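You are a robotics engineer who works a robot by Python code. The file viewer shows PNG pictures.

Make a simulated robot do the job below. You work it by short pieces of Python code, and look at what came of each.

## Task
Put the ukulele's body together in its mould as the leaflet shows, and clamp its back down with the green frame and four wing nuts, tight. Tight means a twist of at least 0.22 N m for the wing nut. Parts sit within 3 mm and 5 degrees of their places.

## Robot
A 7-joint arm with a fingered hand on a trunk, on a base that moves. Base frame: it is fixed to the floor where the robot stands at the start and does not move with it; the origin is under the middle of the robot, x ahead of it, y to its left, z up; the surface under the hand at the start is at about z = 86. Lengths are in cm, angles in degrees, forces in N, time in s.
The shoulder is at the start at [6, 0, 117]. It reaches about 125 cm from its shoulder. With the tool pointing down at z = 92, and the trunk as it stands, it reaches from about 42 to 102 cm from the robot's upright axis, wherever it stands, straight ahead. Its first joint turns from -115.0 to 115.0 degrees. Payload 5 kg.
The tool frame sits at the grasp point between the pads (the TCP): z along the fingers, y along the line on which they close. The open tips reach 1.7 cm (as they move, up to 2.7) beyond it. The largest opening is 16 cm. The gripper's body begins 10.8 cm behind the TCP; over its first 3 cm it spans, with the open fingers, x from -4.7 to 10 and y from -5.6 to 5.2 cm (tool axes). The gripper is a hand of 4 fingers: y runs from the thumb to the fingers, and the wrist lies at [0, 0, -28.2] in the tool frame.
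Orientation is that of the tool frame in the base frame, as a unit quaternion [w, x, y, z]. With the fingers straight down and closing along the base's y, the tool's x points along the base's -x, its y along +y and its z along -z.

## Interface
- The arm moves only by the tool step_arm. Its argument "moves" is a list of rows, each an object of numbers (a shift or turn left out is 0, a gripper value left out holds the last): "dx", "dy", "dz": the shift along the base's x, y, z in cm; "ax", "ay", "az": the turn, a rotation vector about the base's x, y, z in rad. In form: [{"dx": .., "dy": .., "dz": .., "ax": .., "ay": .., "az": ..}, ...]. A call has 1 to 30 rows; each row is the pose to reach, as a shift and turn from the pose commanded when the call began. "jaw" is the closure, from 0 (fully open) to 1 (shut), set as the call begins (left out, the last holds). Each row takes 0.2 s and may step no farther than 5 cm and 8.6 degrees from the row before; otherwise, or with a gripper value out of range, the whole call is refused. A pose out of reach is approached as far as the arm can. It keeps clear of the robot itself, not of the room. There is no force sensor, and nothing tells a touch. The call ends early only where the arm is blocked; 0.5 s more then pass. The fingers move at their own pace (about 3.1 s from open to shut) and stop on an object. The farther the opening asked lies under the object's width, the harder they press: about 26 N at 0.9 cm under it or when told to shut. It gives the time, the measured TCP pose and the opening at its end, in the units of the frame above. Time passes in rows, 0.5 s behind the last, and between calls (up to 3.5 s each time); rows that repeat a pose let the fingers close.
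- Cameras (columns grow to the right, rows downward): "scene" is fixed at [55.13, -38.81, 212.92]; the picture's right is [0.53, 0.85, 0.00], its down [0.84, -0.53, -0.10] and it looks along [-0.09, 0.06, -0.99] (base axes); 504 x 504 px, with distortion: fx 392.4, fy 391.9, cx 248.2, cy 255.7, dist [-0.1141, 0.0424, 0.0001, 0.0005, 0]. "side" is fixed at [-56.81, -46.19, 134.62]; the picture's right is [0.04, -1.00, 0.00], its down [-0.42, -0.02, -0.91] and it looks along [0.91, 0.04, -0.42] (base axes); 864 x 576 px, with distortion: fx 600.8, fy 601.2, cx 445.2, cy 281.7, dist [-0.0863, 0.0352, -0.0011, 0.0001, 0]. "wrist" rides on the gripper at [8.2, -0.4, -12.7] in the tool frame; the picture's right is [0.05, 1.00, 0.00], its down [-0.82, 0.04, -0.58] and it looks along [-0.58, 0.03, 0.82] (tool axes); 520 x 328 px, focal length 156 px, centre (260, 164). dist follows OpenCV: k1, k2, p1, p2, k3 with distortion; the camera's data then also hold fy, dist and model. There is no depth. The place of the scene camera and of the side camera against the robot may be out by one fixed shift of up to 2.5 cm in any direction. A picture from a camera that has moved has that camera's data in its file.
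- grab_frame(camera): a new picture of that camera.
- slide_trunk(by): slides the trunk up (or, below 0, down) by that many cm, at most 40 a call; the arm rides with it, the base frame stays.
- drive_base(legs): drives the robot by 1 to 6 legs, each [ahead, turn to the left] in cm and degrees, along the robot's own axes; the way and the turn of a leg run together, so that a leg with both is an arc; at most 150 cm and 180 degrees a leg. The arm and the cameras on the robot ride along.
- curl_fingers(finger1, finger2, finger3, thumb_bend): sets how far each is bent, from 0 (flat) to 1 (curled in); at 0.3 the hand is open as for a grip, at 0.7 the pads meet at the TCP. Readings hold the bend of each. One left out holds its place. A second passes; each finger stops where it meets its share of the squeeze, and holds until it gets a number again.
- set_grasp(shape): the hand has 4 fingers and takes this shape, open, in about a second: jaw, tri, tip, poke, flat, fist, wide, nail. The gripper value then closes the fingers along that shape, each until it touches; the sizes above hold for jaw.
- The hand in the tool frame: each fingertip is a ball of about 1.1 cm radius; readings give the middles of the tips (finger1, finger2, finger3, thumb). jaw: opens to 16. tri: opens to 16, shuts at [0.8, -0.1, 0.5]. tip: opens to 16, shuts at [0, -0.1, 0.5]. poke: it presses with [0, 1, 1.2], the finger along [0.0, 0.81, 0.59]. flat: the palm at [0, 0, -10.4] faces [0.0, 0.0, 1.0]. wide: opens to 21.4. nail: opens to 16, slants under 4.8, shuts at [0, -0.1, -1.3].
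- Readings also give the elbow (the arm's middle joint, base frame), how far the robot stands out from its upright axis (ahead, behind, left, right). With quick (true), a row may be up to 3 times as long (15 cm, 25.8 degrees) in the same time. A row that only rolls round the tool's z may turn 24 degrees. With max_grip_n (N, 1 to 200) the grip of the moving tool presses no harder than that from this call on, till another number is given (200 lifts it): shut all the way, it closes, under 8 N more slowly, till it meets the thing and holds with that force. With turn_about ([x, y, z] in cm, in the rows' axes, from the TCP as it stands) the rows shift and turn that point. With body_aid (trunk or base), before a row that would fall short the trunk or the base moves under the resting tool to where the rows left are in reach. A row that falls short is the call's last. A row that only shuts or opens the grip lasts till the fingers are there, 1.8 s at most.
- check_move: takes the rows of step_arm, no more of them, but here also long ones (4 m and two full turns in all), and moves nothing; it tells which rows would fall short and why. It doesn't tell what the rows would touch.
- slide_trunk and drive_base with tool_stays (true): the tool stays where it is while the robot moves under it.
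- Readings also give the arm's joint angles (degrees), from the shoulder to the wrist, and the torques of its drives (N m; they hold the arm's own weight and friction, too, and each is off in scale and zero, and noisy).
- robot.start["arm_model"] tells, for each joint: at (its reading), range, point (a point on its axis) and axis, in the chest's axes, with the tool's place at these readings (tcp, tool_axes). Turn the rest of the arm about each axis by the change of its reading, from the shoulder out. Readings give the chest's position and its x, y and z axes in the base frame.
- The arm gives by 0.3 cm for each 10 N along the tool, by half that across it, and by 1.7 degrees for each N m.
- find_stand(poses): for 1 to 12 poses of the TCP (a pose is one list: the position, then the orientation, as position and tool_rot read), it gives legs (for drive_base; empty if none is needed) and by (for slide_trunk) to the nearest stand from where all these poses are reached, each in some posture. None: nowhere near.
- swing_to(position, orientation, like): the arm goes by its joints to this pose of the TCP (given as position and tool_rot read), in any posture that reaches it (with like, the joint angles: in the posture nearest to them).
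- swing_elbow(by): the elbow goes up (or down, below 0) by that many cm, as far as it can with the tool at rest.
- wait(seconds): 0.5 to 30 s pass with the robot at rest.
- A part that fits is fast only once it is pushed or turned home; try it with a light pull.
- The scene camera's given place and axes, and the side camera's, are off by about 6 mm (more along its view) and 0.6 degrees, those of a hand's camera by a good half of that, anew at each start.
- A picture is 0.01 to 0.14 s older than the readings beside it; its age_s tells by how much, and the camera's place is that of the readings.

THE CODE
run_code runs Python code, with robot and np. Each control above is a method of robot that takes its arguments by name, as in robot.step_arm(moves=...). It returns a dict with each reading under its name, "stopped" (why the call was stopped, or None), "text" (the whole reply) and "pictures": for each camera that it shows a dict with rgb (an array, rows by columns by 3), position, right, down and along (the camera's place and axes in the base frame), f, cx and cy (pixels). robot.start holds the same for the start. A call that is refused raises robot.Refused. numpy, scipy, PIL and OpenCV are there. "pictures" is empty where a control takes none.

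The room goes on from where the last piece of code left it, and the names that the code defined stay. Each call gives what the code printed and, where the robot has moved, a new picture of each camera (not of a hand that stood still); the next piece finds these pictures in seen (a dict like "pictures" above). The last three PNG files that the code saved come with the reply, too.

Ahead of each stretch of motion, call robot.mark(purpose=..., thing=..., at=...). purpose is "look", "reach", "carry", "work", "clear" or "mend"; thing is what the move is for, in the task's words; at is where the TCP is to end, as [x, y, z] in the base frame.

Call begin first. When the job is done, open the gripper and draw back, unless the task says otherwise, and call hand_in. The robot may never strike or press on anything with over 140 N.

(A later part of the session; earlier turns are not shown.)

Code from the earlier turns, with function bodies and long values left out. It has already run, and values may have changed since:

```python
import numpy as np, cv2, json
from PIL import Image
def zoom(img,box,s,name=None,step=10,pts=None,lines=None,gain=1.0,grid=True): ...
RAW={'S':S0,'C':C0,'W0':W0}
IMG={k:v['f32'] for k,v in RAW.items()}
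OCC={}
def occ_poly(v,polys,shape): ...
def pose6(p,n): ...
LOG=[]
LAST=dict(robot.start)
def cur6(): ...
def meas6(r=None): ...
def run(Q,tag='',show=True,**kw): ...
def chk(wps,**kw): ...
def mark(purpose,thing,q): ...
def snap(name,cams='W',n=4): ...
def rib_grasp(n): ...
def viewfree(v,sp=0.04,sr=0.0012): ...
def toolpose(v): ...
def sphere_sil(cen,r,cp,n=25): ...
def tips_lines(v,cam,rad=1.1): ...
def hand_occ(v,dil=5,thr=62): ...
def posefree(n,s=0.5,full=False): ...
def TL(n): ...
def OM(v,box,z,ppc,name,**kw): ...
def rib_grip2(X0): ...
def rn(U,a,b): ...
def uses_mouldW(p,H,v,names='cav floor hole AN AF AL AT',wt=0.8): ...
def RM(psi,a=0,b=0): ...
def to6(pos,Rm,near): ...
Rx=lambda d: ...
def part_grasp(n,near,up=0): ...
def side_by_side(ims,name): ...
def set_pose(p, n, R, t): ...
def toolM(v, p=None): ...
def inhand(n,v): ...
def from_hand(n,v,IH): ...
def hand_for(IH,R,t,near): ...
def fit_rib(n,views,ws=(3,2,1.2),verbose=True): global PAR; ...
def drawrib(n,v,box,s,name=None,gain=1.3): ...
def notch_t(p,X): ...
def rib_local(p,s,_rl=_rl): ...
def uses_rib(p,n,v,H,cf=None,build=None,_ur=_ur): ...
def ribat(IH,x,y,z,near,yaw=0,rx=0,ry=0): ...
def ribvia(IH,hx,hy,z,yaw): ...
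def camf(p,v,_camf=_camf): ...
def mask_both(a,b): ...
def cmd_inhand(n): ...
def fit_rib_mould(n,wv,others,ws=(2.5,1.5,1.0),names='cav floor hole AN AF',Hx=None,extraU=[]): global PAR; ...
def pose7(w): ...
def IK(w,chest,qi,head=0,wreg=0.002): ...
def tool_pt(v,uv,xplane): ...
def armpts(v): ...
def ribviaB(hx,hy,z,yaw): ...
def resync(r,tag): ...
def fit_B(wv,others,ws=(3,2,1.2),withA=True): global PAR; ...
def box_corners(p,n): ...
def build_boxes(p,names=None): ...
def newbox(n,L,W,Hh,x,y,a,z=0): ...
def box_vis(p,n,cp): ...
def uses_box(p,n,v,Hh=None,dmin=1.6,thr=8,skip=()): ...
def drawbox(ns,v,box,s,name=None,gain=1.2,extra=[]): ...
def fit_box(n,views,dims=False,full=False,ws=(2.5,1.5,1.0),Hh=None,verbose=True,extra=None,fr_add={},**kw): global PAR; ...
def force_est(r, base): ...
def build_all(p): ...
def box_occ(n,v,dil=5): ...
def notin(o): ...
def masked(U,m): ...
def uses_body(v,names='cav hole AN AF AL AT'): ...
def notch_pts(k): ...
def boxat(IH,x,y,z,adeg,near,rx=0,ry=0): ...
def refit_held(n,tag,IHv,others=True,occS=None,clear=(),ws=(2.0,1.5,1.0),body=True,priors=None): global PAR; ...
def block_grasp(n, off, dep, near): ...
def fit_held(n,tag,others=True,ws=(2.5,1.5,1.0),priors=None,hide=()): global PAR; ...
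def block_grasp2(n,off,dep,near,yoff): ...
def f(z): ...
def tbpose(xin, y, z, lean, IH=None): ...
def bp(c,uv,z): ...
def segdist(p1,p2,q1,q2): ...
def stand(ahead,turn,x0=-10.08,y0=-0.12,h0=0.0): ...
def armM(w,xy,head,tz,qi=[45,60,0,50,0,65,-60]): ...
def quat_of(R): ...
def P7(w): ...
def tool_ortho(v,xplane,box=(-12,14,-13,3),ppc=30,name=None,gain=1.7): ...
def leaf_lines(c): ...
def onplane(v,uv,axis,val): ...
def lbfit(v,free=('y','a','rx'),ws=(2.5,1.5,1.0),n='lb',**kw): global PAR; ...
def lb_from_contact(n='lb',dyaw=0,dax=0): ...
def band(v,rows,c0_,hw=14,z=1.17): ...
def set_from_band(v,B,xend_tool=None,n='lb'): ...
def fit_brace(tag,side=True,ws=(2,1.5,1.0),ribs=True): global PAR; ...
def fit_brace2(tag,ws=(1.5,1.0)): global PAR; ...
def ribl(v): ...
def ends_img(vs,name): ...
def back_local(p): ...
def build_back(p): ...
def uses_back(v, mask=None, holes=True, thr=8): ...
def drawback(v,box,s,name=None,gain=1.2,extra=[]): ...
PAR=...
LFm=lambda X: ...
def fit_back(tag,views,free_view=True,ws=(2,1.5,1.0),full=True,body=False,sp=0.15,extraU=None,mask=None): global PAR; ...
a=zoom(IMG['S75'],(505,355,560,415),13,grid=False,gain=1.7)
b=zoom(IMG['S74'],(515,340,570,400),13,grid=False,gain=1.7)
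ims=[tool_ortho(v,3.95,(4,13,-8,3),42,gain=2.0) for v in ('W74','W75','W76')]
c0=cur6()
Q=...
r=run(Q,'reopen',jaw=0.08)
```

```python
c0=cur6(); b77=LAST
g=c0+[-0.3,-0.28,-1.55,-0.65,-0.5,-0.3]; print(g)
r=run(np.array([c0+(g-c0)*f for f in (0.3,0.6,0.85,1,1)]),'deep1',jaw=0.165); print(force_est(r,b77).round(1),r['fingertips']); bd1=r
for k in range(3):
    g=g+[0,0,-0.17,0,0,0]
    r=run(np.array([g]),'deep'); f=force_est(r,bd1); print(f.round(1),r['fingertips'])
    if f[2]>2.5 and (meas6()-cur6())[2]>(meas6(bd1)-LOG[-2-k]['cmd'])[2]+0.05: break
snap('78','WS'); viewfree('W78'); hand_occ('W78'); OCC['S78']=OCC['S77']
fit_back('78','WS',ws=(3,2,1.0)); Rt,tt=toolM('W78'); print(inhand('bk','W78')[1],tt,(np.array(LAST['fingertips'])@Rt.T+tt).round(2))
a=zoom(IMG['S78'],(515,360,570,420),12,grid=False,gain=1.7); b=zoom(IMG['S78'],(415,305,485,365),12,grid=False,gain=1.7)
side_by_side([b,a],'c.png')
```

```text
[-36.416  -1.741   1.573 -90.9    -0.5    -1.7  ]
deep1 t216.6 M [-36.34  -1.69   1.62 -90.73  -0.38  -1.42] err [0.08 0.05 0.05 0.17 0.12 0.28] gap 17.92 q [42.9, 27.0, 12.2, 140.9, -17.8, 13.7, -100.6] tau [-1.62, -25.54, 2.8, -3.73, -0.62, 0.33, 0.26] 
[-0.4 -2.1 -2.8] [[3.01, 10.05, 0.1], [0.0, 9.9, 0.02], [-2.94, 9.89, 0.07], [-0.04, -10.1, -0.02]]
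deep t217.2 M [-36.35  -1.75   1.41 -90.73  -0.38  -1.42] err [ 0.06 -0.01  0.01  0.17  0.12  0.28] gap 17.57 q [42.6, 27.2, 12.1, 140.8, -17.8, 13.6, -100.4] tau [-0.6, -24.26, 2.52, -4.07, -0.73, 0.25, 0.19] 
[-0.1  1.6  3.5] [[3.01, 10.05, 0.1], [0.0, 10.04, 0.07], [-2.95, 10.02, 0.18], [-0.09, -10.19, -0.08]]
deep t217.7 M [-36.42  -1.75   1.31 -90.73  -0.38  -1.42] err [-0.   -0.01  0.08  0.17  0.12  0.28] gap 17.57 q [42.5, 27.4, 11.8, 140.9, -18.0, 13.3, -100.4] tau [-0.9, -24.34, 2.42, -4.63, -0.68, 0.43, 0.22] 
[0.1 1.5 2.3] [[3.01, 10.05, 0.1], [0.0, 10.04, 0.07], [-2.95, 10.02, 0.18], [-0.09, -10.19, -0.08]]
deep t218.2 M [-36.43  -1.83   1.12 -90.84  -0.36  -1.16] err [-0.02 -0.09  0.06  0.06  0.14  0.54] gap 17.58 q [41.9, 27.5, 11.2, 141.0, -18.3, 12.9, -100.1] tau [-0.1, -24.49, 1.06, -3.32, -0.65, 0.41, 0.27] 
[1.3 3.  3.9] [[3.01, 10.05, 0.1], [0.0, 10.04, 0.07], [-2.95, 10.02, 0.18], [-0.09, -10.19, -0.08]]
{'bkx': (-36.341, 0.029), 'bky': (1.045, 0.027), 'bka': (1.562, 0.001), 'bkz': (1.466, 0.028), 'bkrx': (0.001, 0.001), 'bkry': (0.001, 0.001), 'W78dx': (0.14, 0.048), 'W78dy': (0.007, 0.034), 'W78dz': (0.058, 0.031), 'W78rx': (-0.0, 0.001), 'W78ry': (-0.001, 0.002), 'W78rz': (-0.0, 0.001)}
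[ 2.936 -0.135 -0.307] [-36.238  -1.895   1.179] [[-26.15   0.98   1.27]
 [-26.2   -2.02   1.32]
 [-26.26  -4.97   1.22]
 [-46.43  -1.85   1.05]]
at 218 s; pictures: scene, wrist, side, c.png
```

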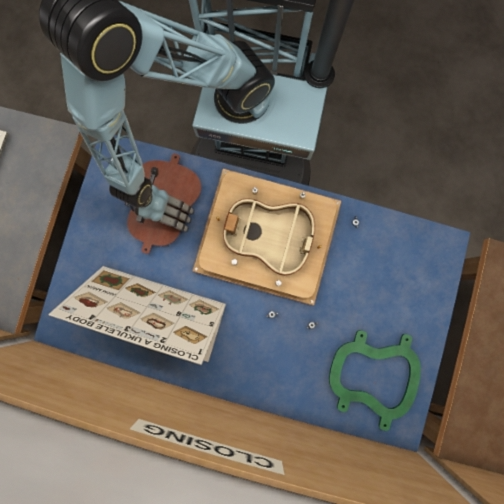

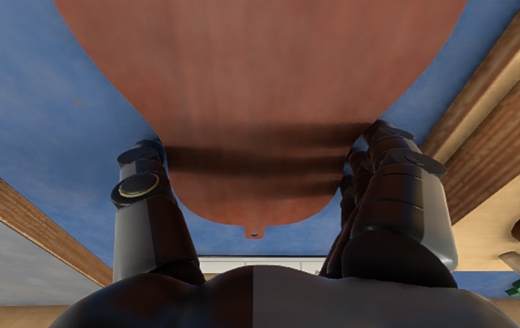

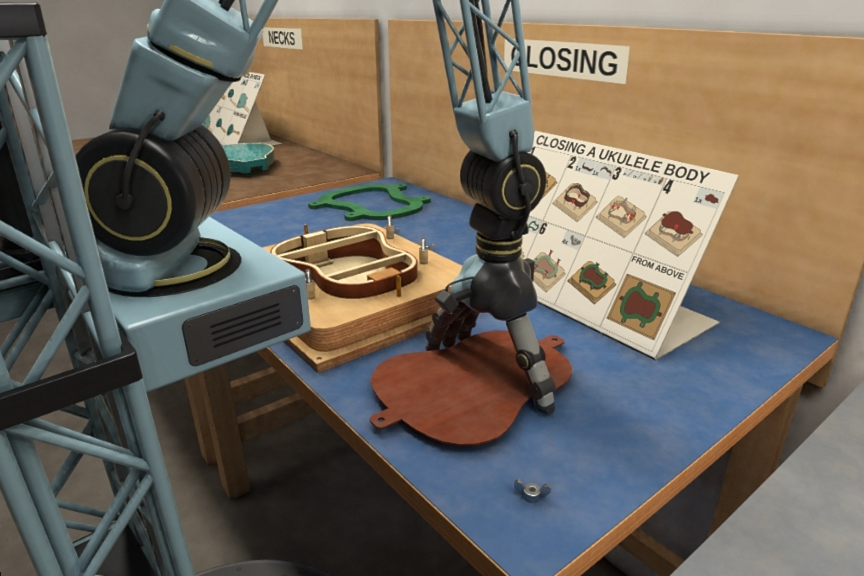

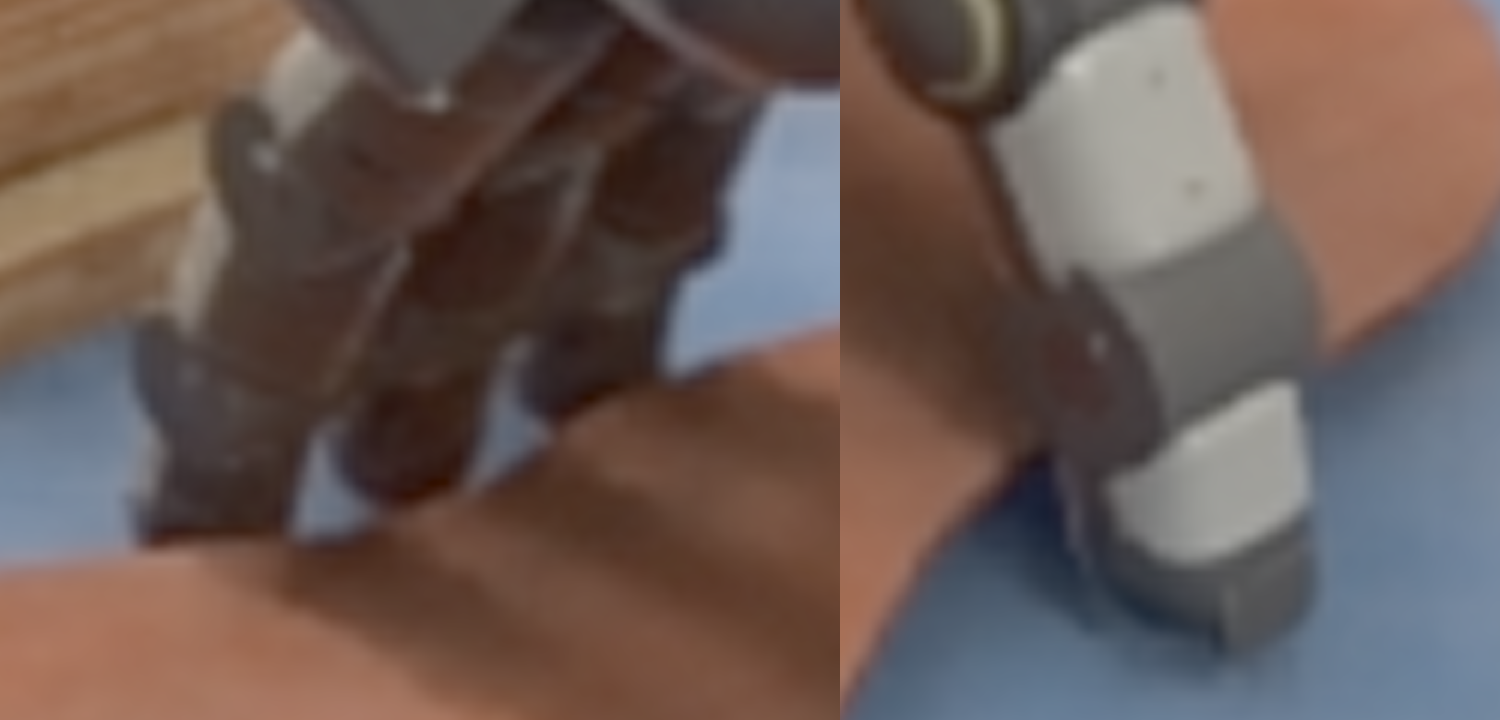

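```python
import inspect
print(cur6(), meas6())
print({k:v for k,v in LAST.items() if k not in ('pictures',)} if isinstance(LAST,dict) else type(LAST))
```

```text
[-36.416  -1.741   1.063 -90.9    -0.5    -1.7  ] [-36.433  -1.828   1.118 -90.839  -0.364  -1.162]
{'stopped': None, 'text': "t: 218.2\nposition: [16.27, -48.48, 87.18]\ntool_rot: [0.007, 0.417, 0.909, 0.008]\nfinger_gap: 17.58\nshape: wide\nbend: [0.23, 0.23, 0.23, 0.2]\nfingertips: [[3.01, 10.05, 0.1], [0.0, 10.04, 0.07], [-2.95, 10.02, 0.18], [-0.09, -10.19, -0.08]]\njoint angles: [41.9, 27.5, 11.2, 141.0, -18.3, 12.9, -100.1]\njoint torques: [-0.1, -24.49, 1.06, -3.32, -0.65, 0.41, 0.27]\nelbow: [8.61, -36.17, 159.58]\njoints allow a turn about the tool's z of: [360.0, -120.0]\ntrunk travel left (down, up): [-52.5, 46.5]\nrobot x, y, heading: [2.2, -5.28, -45.3]\nstands out: [46.2, 31.0, 35.0, 35.0]\nchest position: [2.26, -5.04, 117.05]\nchest axes: [[0.7048, -0.7094, -0.0001], [0.7094, 0.7048, 0.0], [0.0001, 0.0, 1.0]]", 't': 218.2, 'position': [16.27, -48.48, 87.18], 'tool_rot': [0.007, 0.417, 0.909, 0.008], 'finger_gap': 17.58, 'shape': 'wide', 'bend': [0.23, 0.23, 0.23, 0.2], 'fingertips': [[3.01, 10.05, 0.1], [0.0, 10.04, 0.07], [-2.95, 10.02, 0.18], [-0.09, -10.19, -0.08]], 'joint angles': [41.9, 27.5, 11.2, 141.0, -18.3, 12.9, -100.1], 'joint torques': [-0.1, -24.49, 1.06, -3.32, -0.65, 0.41, 0.27], 'elbow': [8.61, -36.17, 159.58], "joints allow a turn about the tool's z of": [360.0, -120.0], 'trunk travel left (down, up)': [-52.5, 46.5], 'robot x, y, heading': [2.2, -5.28, -45.3], 'stands out': [46.2, 31.0, 35.0, 35.0], 'chest position': [2.26, -5.04, 117.05], 'chest axes': [[0.7048, -0.7094, -0.0001], [0.7094, 0.7048, 0.0], [0.0001, 0.0, 1.0]]}
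at 218 s; pictures: none, as the robot has not moved
```

```python
Image.fromarray(np.clip(IMG['W78'],0,255).astype(np.uint8)).resize((1040,656),Image.BICUBIC).save('w.png')
print([k for k in IMG if k.endswith('78')])
for k,nm in (('S78','s.png'),('C78','c.png')):
    if k in IMG:
        im=Image.fromarray(np.clip(IMG[k],0,255).astype(np.uint8)); im.resize((int(im.width*1.6),int(im.height*1.6)),Image.BICUBIC).save(nm)
```

```text
['W78', 'S78']
at 218 s; pictures: w.png, s.png
```

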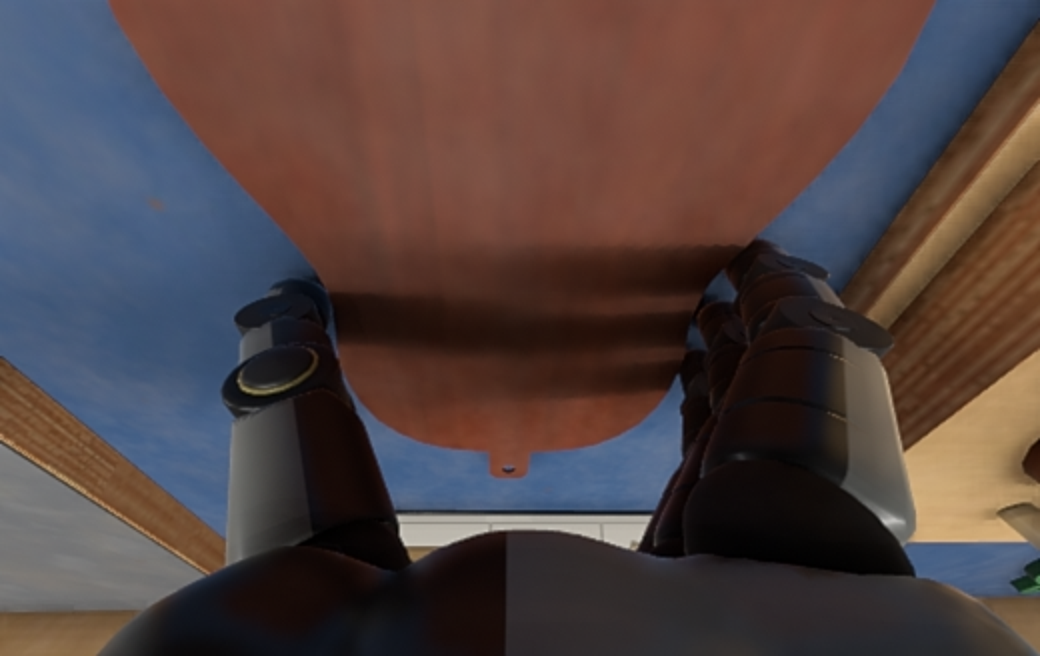

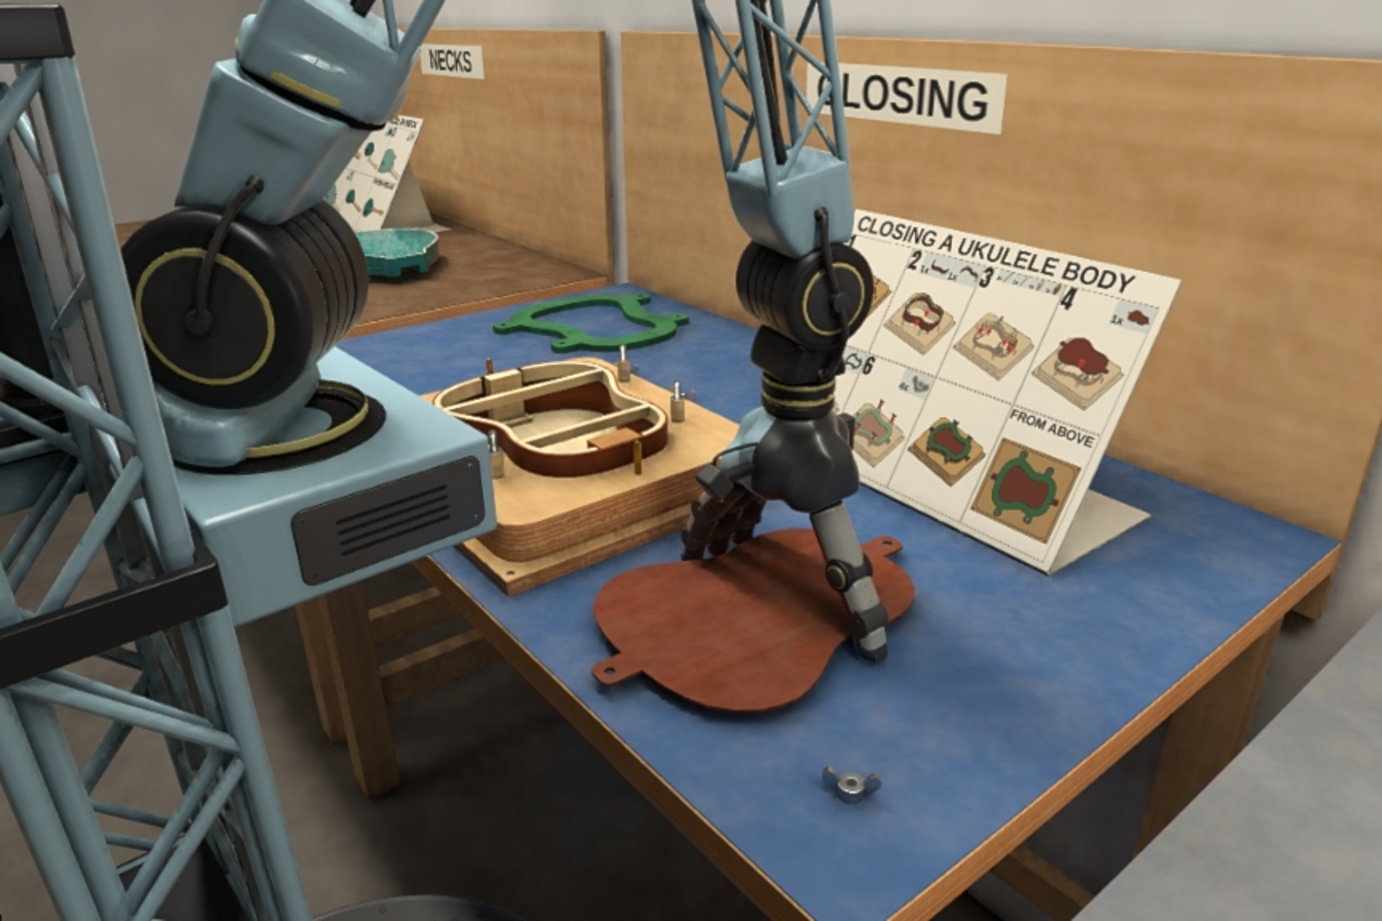

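```python
q=cur6().copy(); q[2]+=0.22
mark('mend','back',q)
Q=np.array([cur6()+(q-cur6())*f for f in (0.5,1,1,1,1,1)])
r=run(Q,'grip2',jaw=0.32,max_grip_n=6); print(r['bend'],r['fingertips'])
snap('79','WS')
a=zoom(IMG['W79'],(90,90,430,260),3.2,'w.png',gain=1.6,grid=False)
a=zoom(IMG['S79'],(400,300,600,460),6,'s.png',gain=1.4,grid=False)
```

```text
grip2 t219.6 M [-36.49  -1.98   1.34 -90.58  -0.48  -1.47] err [-0.07 -0.24  0.06  0.32  0.02  0.23] gap 16.9 q [43.1, 27.2, 12.3, 141.0, -17.9, 13.2, -100.7] tau [-1.21, -24.95, 2.56, -3.13, -0.57, 0.58, 0.22] 
[0.26, 0.29, 0.26, 0.2] [[3.01, 9.6, 0.46], [0.0, 9.21, 0.5], [-3.04, 9.72, 0.33], [-0.03, -9.9, 0.02]]
at 220 s; pictures: scene, wrist, side, w.png, s.png
```

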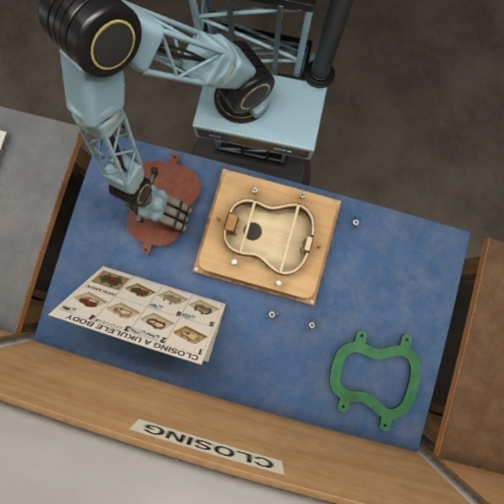

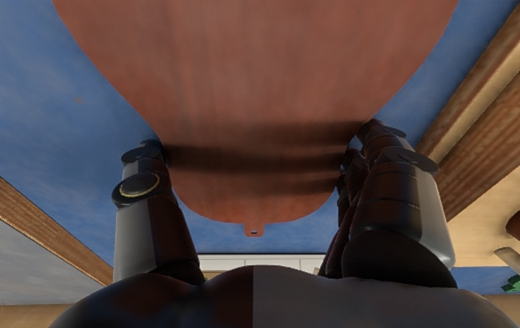

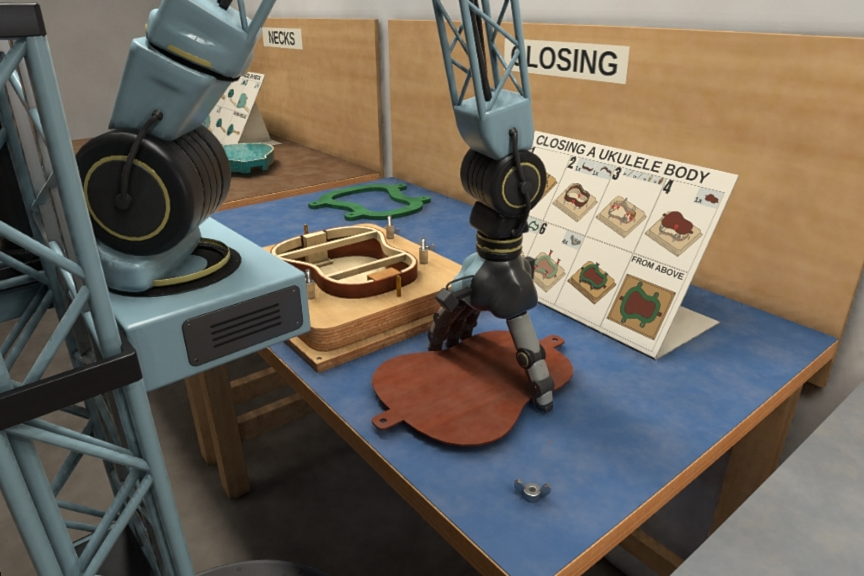

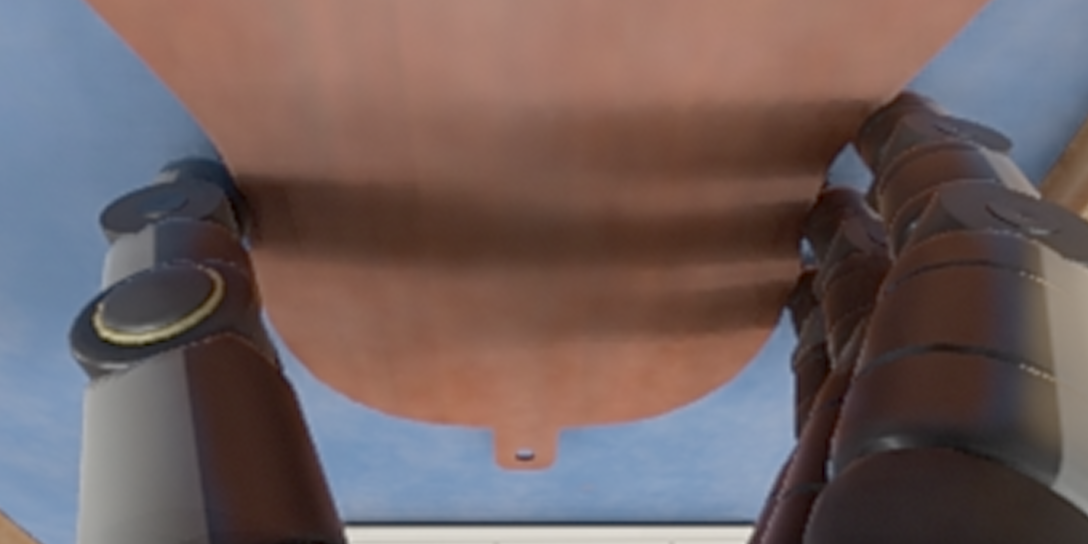

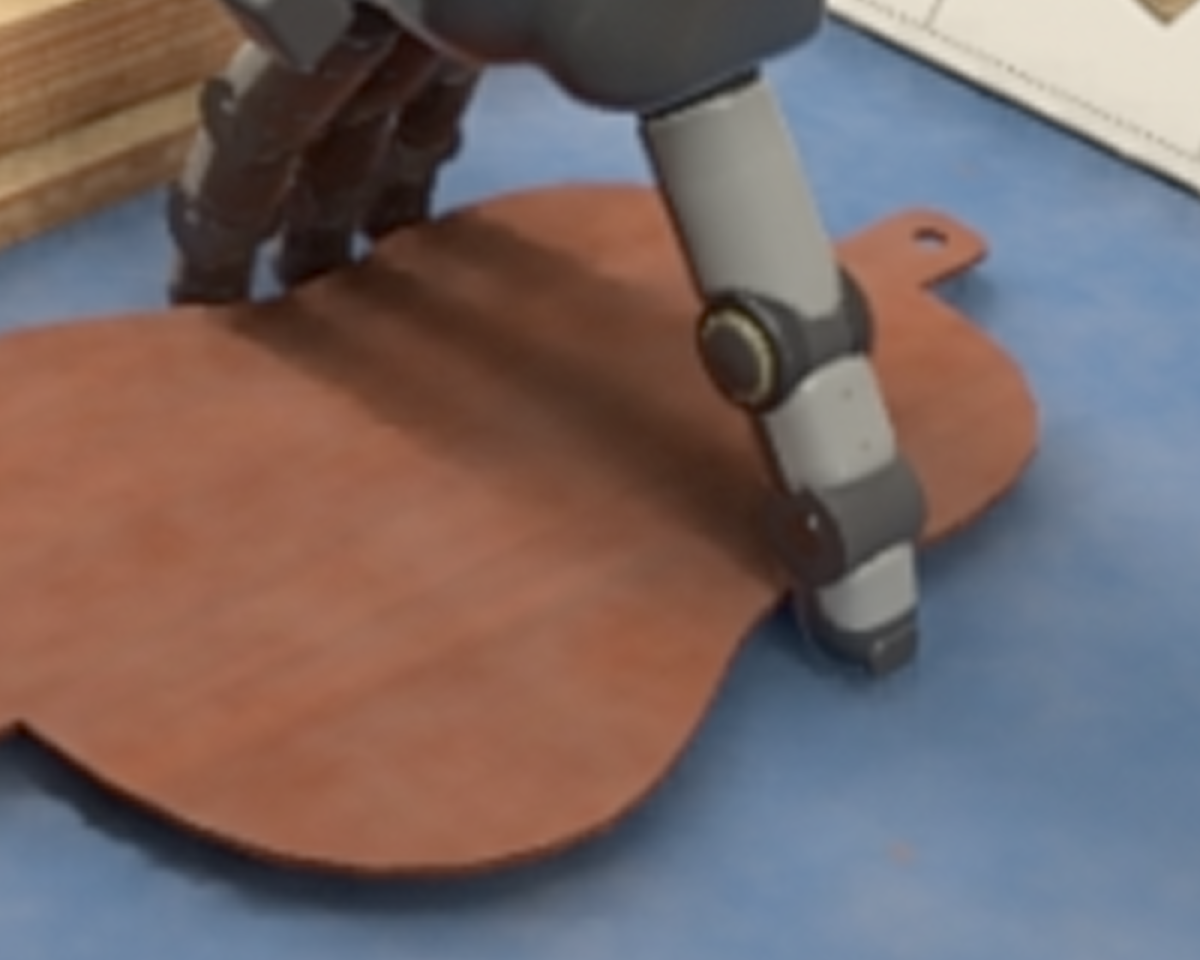

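```python
q=cur6().copy(); q[2]+=0.8
mark('carry','back',[-2.95,0,8.3])
Q=np.array([cur6()+(q-cur6())*f for f in (0.3,0.75,1,1)])
r=run(Q,'lift2'); print(r['bend'],r['fingertips'])
snap('80','WS')
def diffpic(a,b,name,box=(40,0,480,260),s=2.6):
    A=IMG[a].mean(2); B=IMG[b].mean(2); D=np.stack([A,B,B],-1)
    return zoom(D,box,s,name,gain=1.6,grid=False)
diffpic('W79','W80','w.png')
a=zoom(IMG['S80'],(360,300,600,460),5,'s.png',gain=1.4,grid=False)
```

```text
lift2 t220.7 M [-36.39  -1.69   2.09 -90.84  -0.6   -1.77] err [ 0.02  0.05  0.01  0.06 -0.1  -0.07] gap 17.02 q [44.5, 26.2, 13.7, 141.1, -17.3, 14.2, -101.5] tau [0.24, -25.05, 2.41, -3.88, -0.63, 0.5, 0.2] 
[0.27, 0.29, 0.25, 0.25] [[2.97, 9.49, 0.45], [0.0, 9.21, 0.5], [-3.04, 9.72, 0.33], [0.01, -9.93, 0.11]]
at 221 s; pictures: scene, wrist, side, w.png, s.png
```

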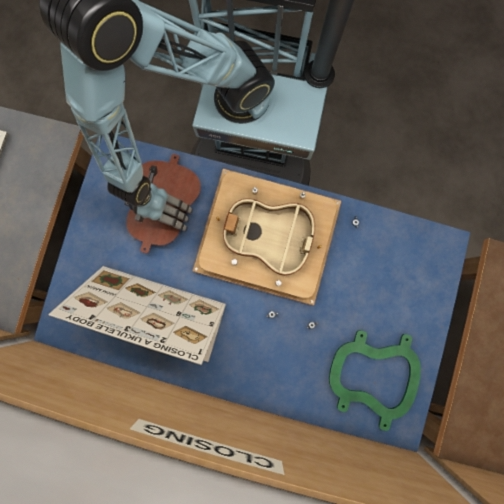

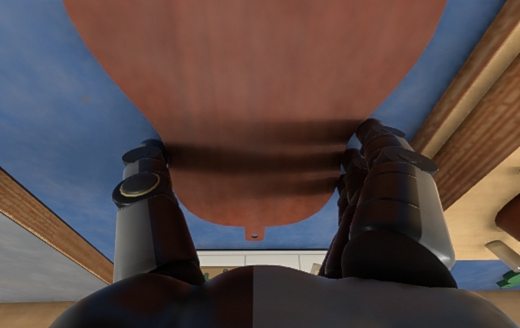

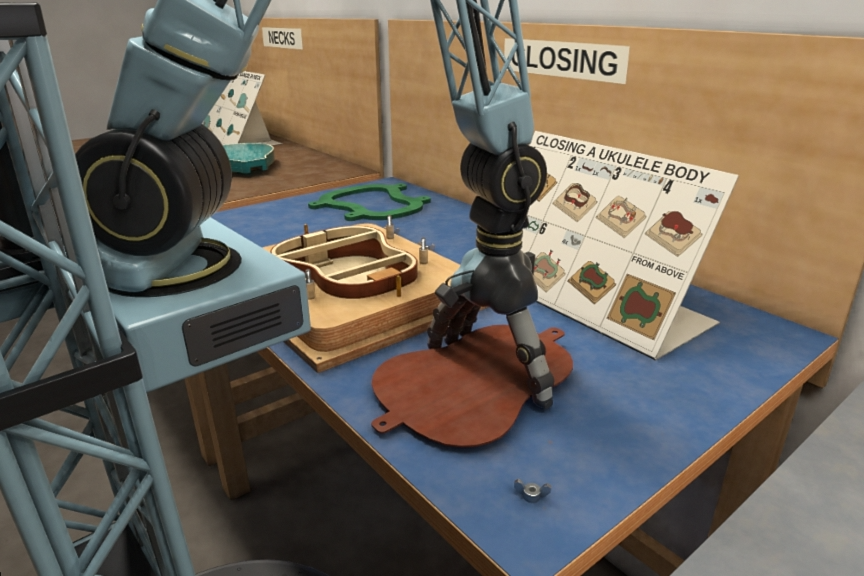

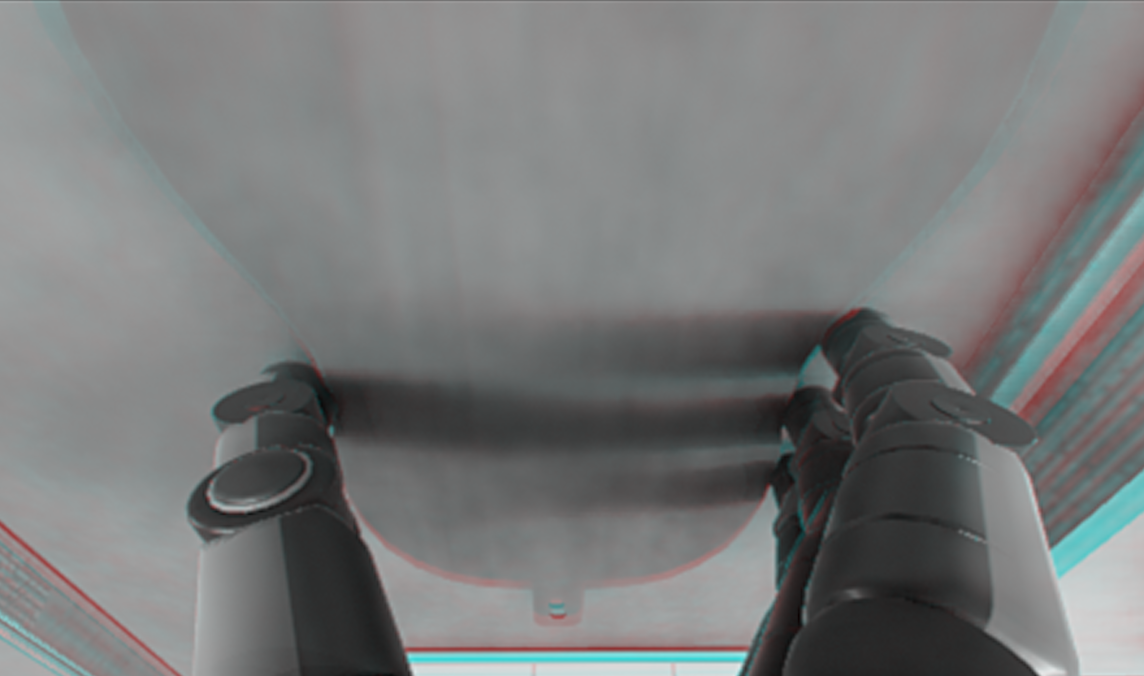

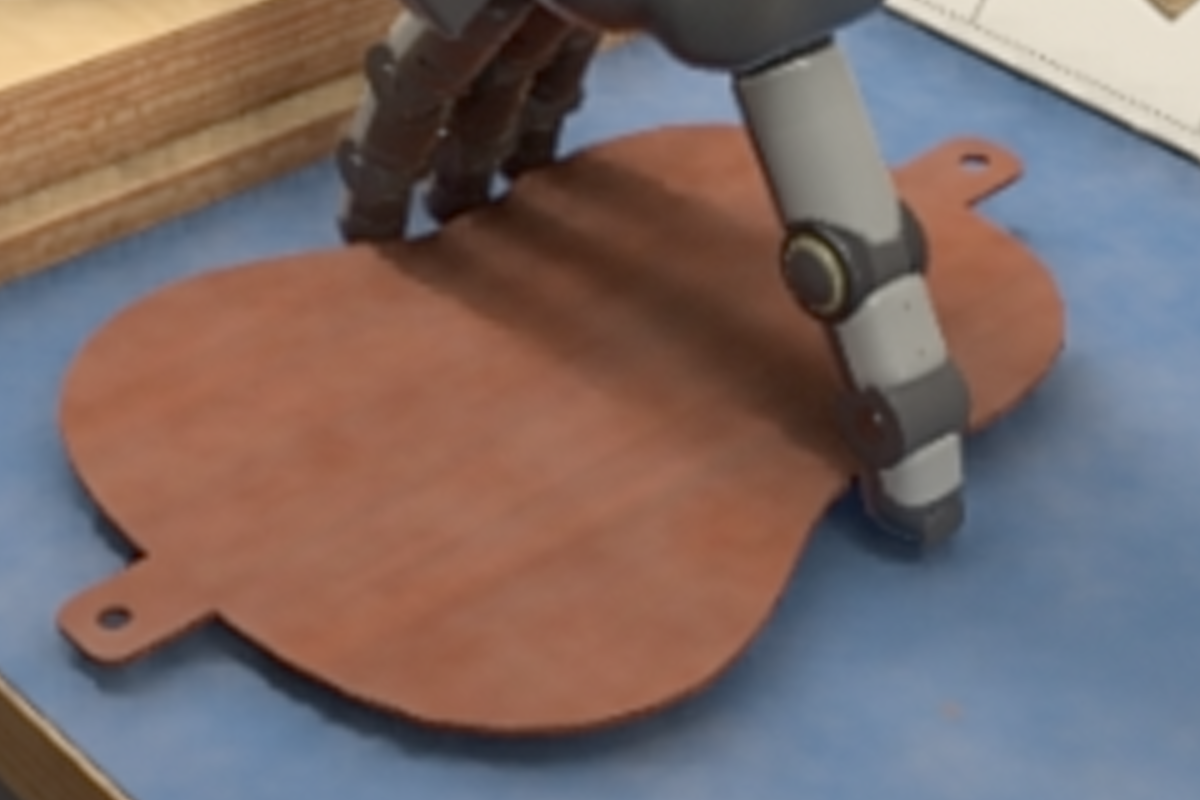

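```python
print([k for k in OCC if k[1:3] in ('74','75','76','77','78')])
print({k:round(v,3) for k,v in PAR.items() if k.startswith('bk') or k in('bo','bo2','btw','bte','bhx','bhr','bth')})
drawback('W79',(30,0,490,260),2.5,'w.png')
Image.fromarray(((OCC['W78']>0)*120+IMG['W78'].mean(2)*0.5).astype(np.uint8)).save('c.png')
```

```text
['W74', 'W75', 'W76', 'S76', 'W77', 'S77', 'W78', 'S78']
{'bo': np.float64(0.237), 'bo2': np.float64(-0.012), 'btw': np.float64(1.387), 'bte': np.float64(17.164), 'bhx': 16.02, 'bhr': 0.42, 'bth': 0.05, 'bkx': np.float64(-36.341), 'bky': np.float64(1.045), 'bkz': np.float64(1.466), 'bka': np.float64(1.562), 'bkrx': np.float64(0.001), 'bkry': np.float64(0.001)}
at 221 s; pictures: w.png, c.png
```

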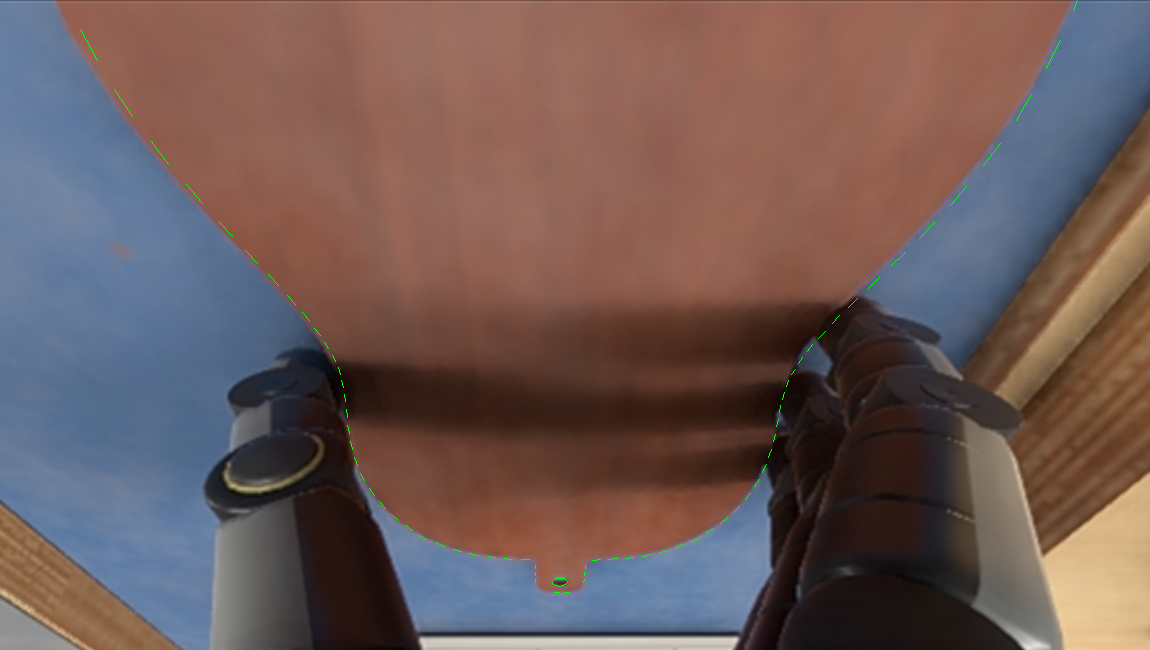

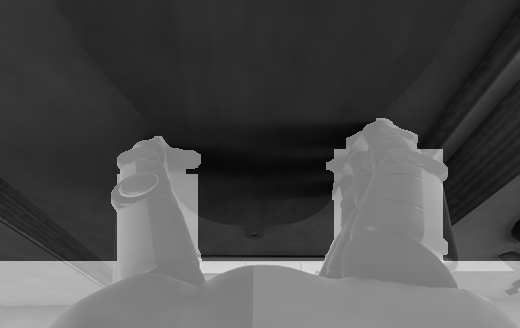

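```python
WPOLY=[[(112,328),(112,150),(135,135),(160,135),(174,150),(176,185),(205,275),(205,328)],[(315,328),(335,200),(335,150),(352,135),(356,118),(385,113),(440,150),(460,328)],[(0,328),(0,255),(520,255),(520,328)]]
def occW(v): occ_poly(v,WPOLY,IMG[v].shape)
def occS(v,dy=0): occ_poly(v,[[(424,352+dy),(424,280),(480,250),(550,250),(560,412+dy),(528,414+dy),(497,318),(478,318),(480,338+dy),(447,352+dy)]],IMG[v].shape)
def rep(tag):
    IH=inhand('bk','W'+tag); R,t=pose6(PAR,'bk')
    print(tag,'pose',t.round(2),'yaw %.2f rx %.2f ry %.2f'%tuple(np.degrees([PAR['bka'],PAR['bkrx'],PAR['bkry']])),'in hand',IH[1].round(2))
    for nm,p in (('tail',[16,0,0]),('neck',[-16,0,0]),('thumb side',[-2.1,8.37,0]),('f2',[-2.1,-8.37,0]),('f1',[0.9,-8.9,0]),('f3',[-5.1,-8.9,0])):
        print('   ',nm,(R@p+t).round(2),(IH[0]@p+IH[1]).round(2))
    return IH
occW('W79'); occS('S79'); m=fit_back('79','WS',ws=(3,2,1.5,1)); IH79=rep('79')
occW('W80'); occS('S80',-3); PAR['bkz']+=0.4; PAR['bkry']=np.radians(3.5)
m=fit_back('80','WS',ws=(4,3,2,1.5,1)); IH80=rep('80')
drawback('W80',(30,0,490,260),2.5,'w.png'); drawback('S80',(360,300,600,460),5,'s.png')
```

```text
{'bkx': (-36.506, 0.029), 'bky': (0.975, 0.026), 'bka': (1.573, 0.001), 'bkz': (1.479, 0.027), 'bkrx': (0.002, 0.001), 'bkry': (0.001, 0.001), 'W79dx': (0.135, 0.046), 'W79dy': (-0.186, 0.032), 'W79dz': (0.001, 0.03), 'W79rx': (0.0, 0.001), 'W79ry': (-0.001, 0.001), 'W79rz': (0.001, 0.001)}
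79 pose [-36.51   0.97   1.48] yaw 90.11 rx 0.11 ry 0.06 in hand [ 2.93 -0.32 -0.05]
    tail [-36.54  16.97   1.46] [18.92 -0.53 -0.21]
    neck [-36.48 -15.03   1.49] [-13.07  -0.12   0.11]
    thumb side [-44.87  -1.14   1.5 ] [ 0.72 -8.66 -0.27]
    f2 [-28.13  -1.11   1.47] [0.94 8.07 0.21]
    f1 [-27.61   1.89   1.46] [3.94 8.56 0.19]
    f3 [-27.6   -4.11   1.47] [-2.06  8.64  0.25]
{'bkx': (-36.49, 0.029), 'bky': (1.067, 0.026), 'bka': (1.573, 0.001), 'bkz': (1.929, 0.027), 'bkrx': (0.003, 0.001), 'bkry': (0.056, 0.001), 'W80dx': (0.172, 0.047), 'W80dy': (0.011, 0.034), 'W80dz': (0.087, 0.031), 'W80rx': (0.0, 0.001), 'W80ry': (-0.001, 0.002), 'W80rz': (0.0, 0.001)}
80 pose [-36.49   1.07   1.93] yaw 90.14 rx 0.19 ry 3.19 in hand [ 2.94 -0.29  0.22]
    tail [-36.53  17.04   1.04] [18.92 -0.55  0.92]
    neck [-36.45 -14.91   2.82] [-13.05  -0.04  -0.48]
    thumb side [-44.85  -1.05   2.07] [ 0.72 -8.62 -0.14]
    f2 [-28.11  -1.01   2.02] [0.96 8.11 0.4 ]
    f1 [-27.59   1.99   1.85] [3.96 8.59 0.55]
    f3 [-27.58  -4.     2.18] [-2.03  8.68  0.29]
at 221 s; pictures: w.png, s.png
```

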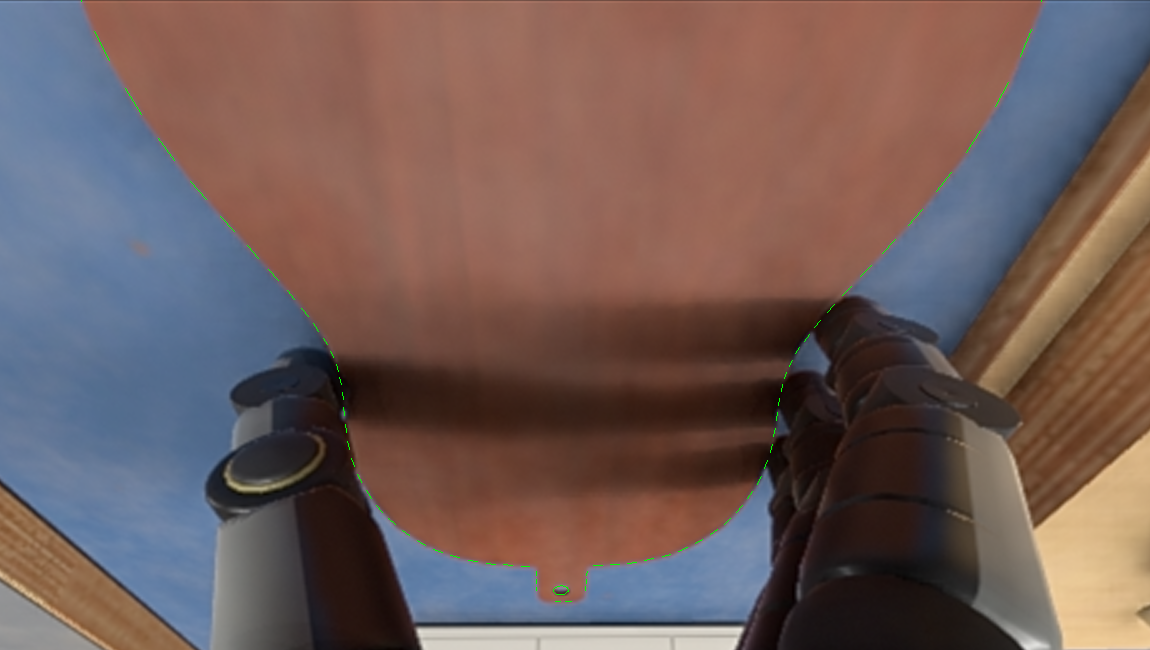

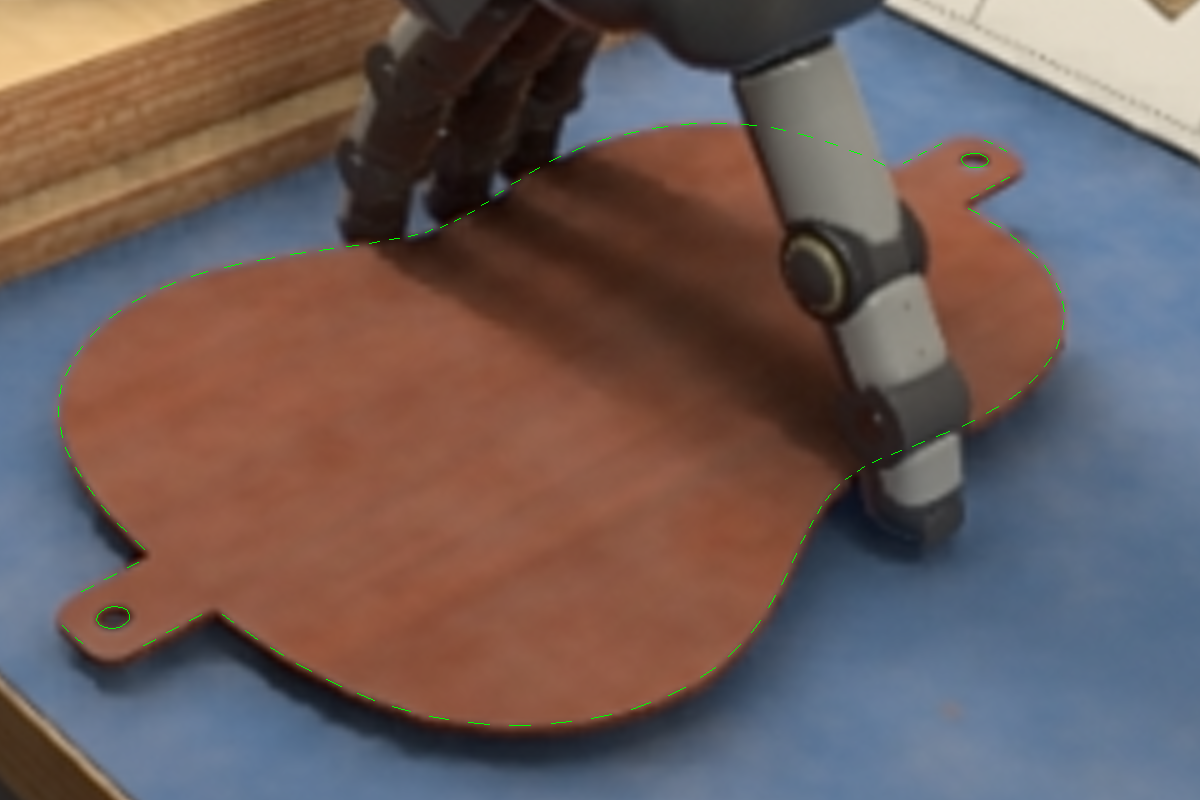

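```python
q=cur6().copy(); q[2]-=0.82
mark('mend','back',q)
Q=np.array([cur6()+(q-cur6())*f for f in (0.4,0.85,1)])
r=run(Q,'reseat'); print(r['bend'],r['fingertips'])
snap('81','W')
r=run(np.array([q]*4),'squeeze',max_grip_n=16); print(r['bend'],r['fingertips'])
snap('82','WS')
occW('W82'); occS('S82'); PAR['bkz']=1.47; PAR['bkry']=0.002
m=fit_back('82','WS',ws=(4,3,2,1.5,1)); IH82=rep('82')
diffpic('W81','W82','w.png'); drawback('S82',(360,300,600,460),5,'s.png')
```

```text
reseat t221.7 M [-36.42  -1.62   1.34 -90.73  -0.54  -1.62] err [-0.01  0.12  0.08  0.17 -0.04  0.08] gap 17.11 q [43.5, 27.2, 12.7, 141.0, -17.9, 13.3, -100.7] tau [-1.18, -23.83, 1.9, -2.81, -0.71, 0.37, 0.26] 
[0.26, 0.29, 0.26, 0.25] [[3.04, 9.64, 0.31], [0.0, 9.21, 0.5], [-3.02, 9.72, 0.18], [0.01, -9.93, 0.11]]
squeeze t222.5 M [-36.45  -1.64   1.49 -90.73  -0.64  -1.66] err [-0.04  0.1   0.23  0.17 -0.14  0.04] gap 16.78 q [43.7, 27.1, 12.8, 141.0, -17.8, 13.3, -100.8] tau [0.09, -22.4, 2.45, -3.27, -0.67, 0.48, 0.12] 
[0.27, 0.29, 0.26, 0.25] [[2.96, 9.56, 0.41], [0.03, 9.27, 0.68], [-3.0, 9.5, 0.27], [-0.02, -9.71, 0.13]]
{'bkx': (-36.439, 0.029), 'bky': (1.082, 0.026), 'bka': (1.573, 0.001), 'bkz': (1.483, 0.027), 'bkrx': (0.002, 0.001), 'bkry': (0.001, 0.001), 'W82dx': (0.126, 0.047), 'W82dy': (-0.027, 0.032), 'W82dz': (0.002, 0.03), 'W82rx': (0.0, 0.001), 'W82ry': (-0.001, 0.001), 'W82rz': (-0.0, 0.001)}
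82 pose [-36.44   1.08   1.48] yaw 90.12 rx 0.12 ry 0.06 in hand [ 2.96 -0.27  0.02]
    tail [-36.47  17.08   1.47] [18.95 -0.5  -0.15]
    neck [-36.41 -14.92   1.5 ] [-13.04  -0.03   0.18]
    thumb side [-44.8   -1.04   1.5 ] [ 0.73 -8.6  -0.23]
    f2 [-28.06  -1.     1.47] [0.98 8.13 0.31]
    f1 [-27.54   2.     1.46] [3.99 8.61 0.29]
    f3 [-27.53  -4.     1.47] [-2.01  8.7   0.36]
at 223 s; pictures: scene, wrist, side, w.png, s.png
```

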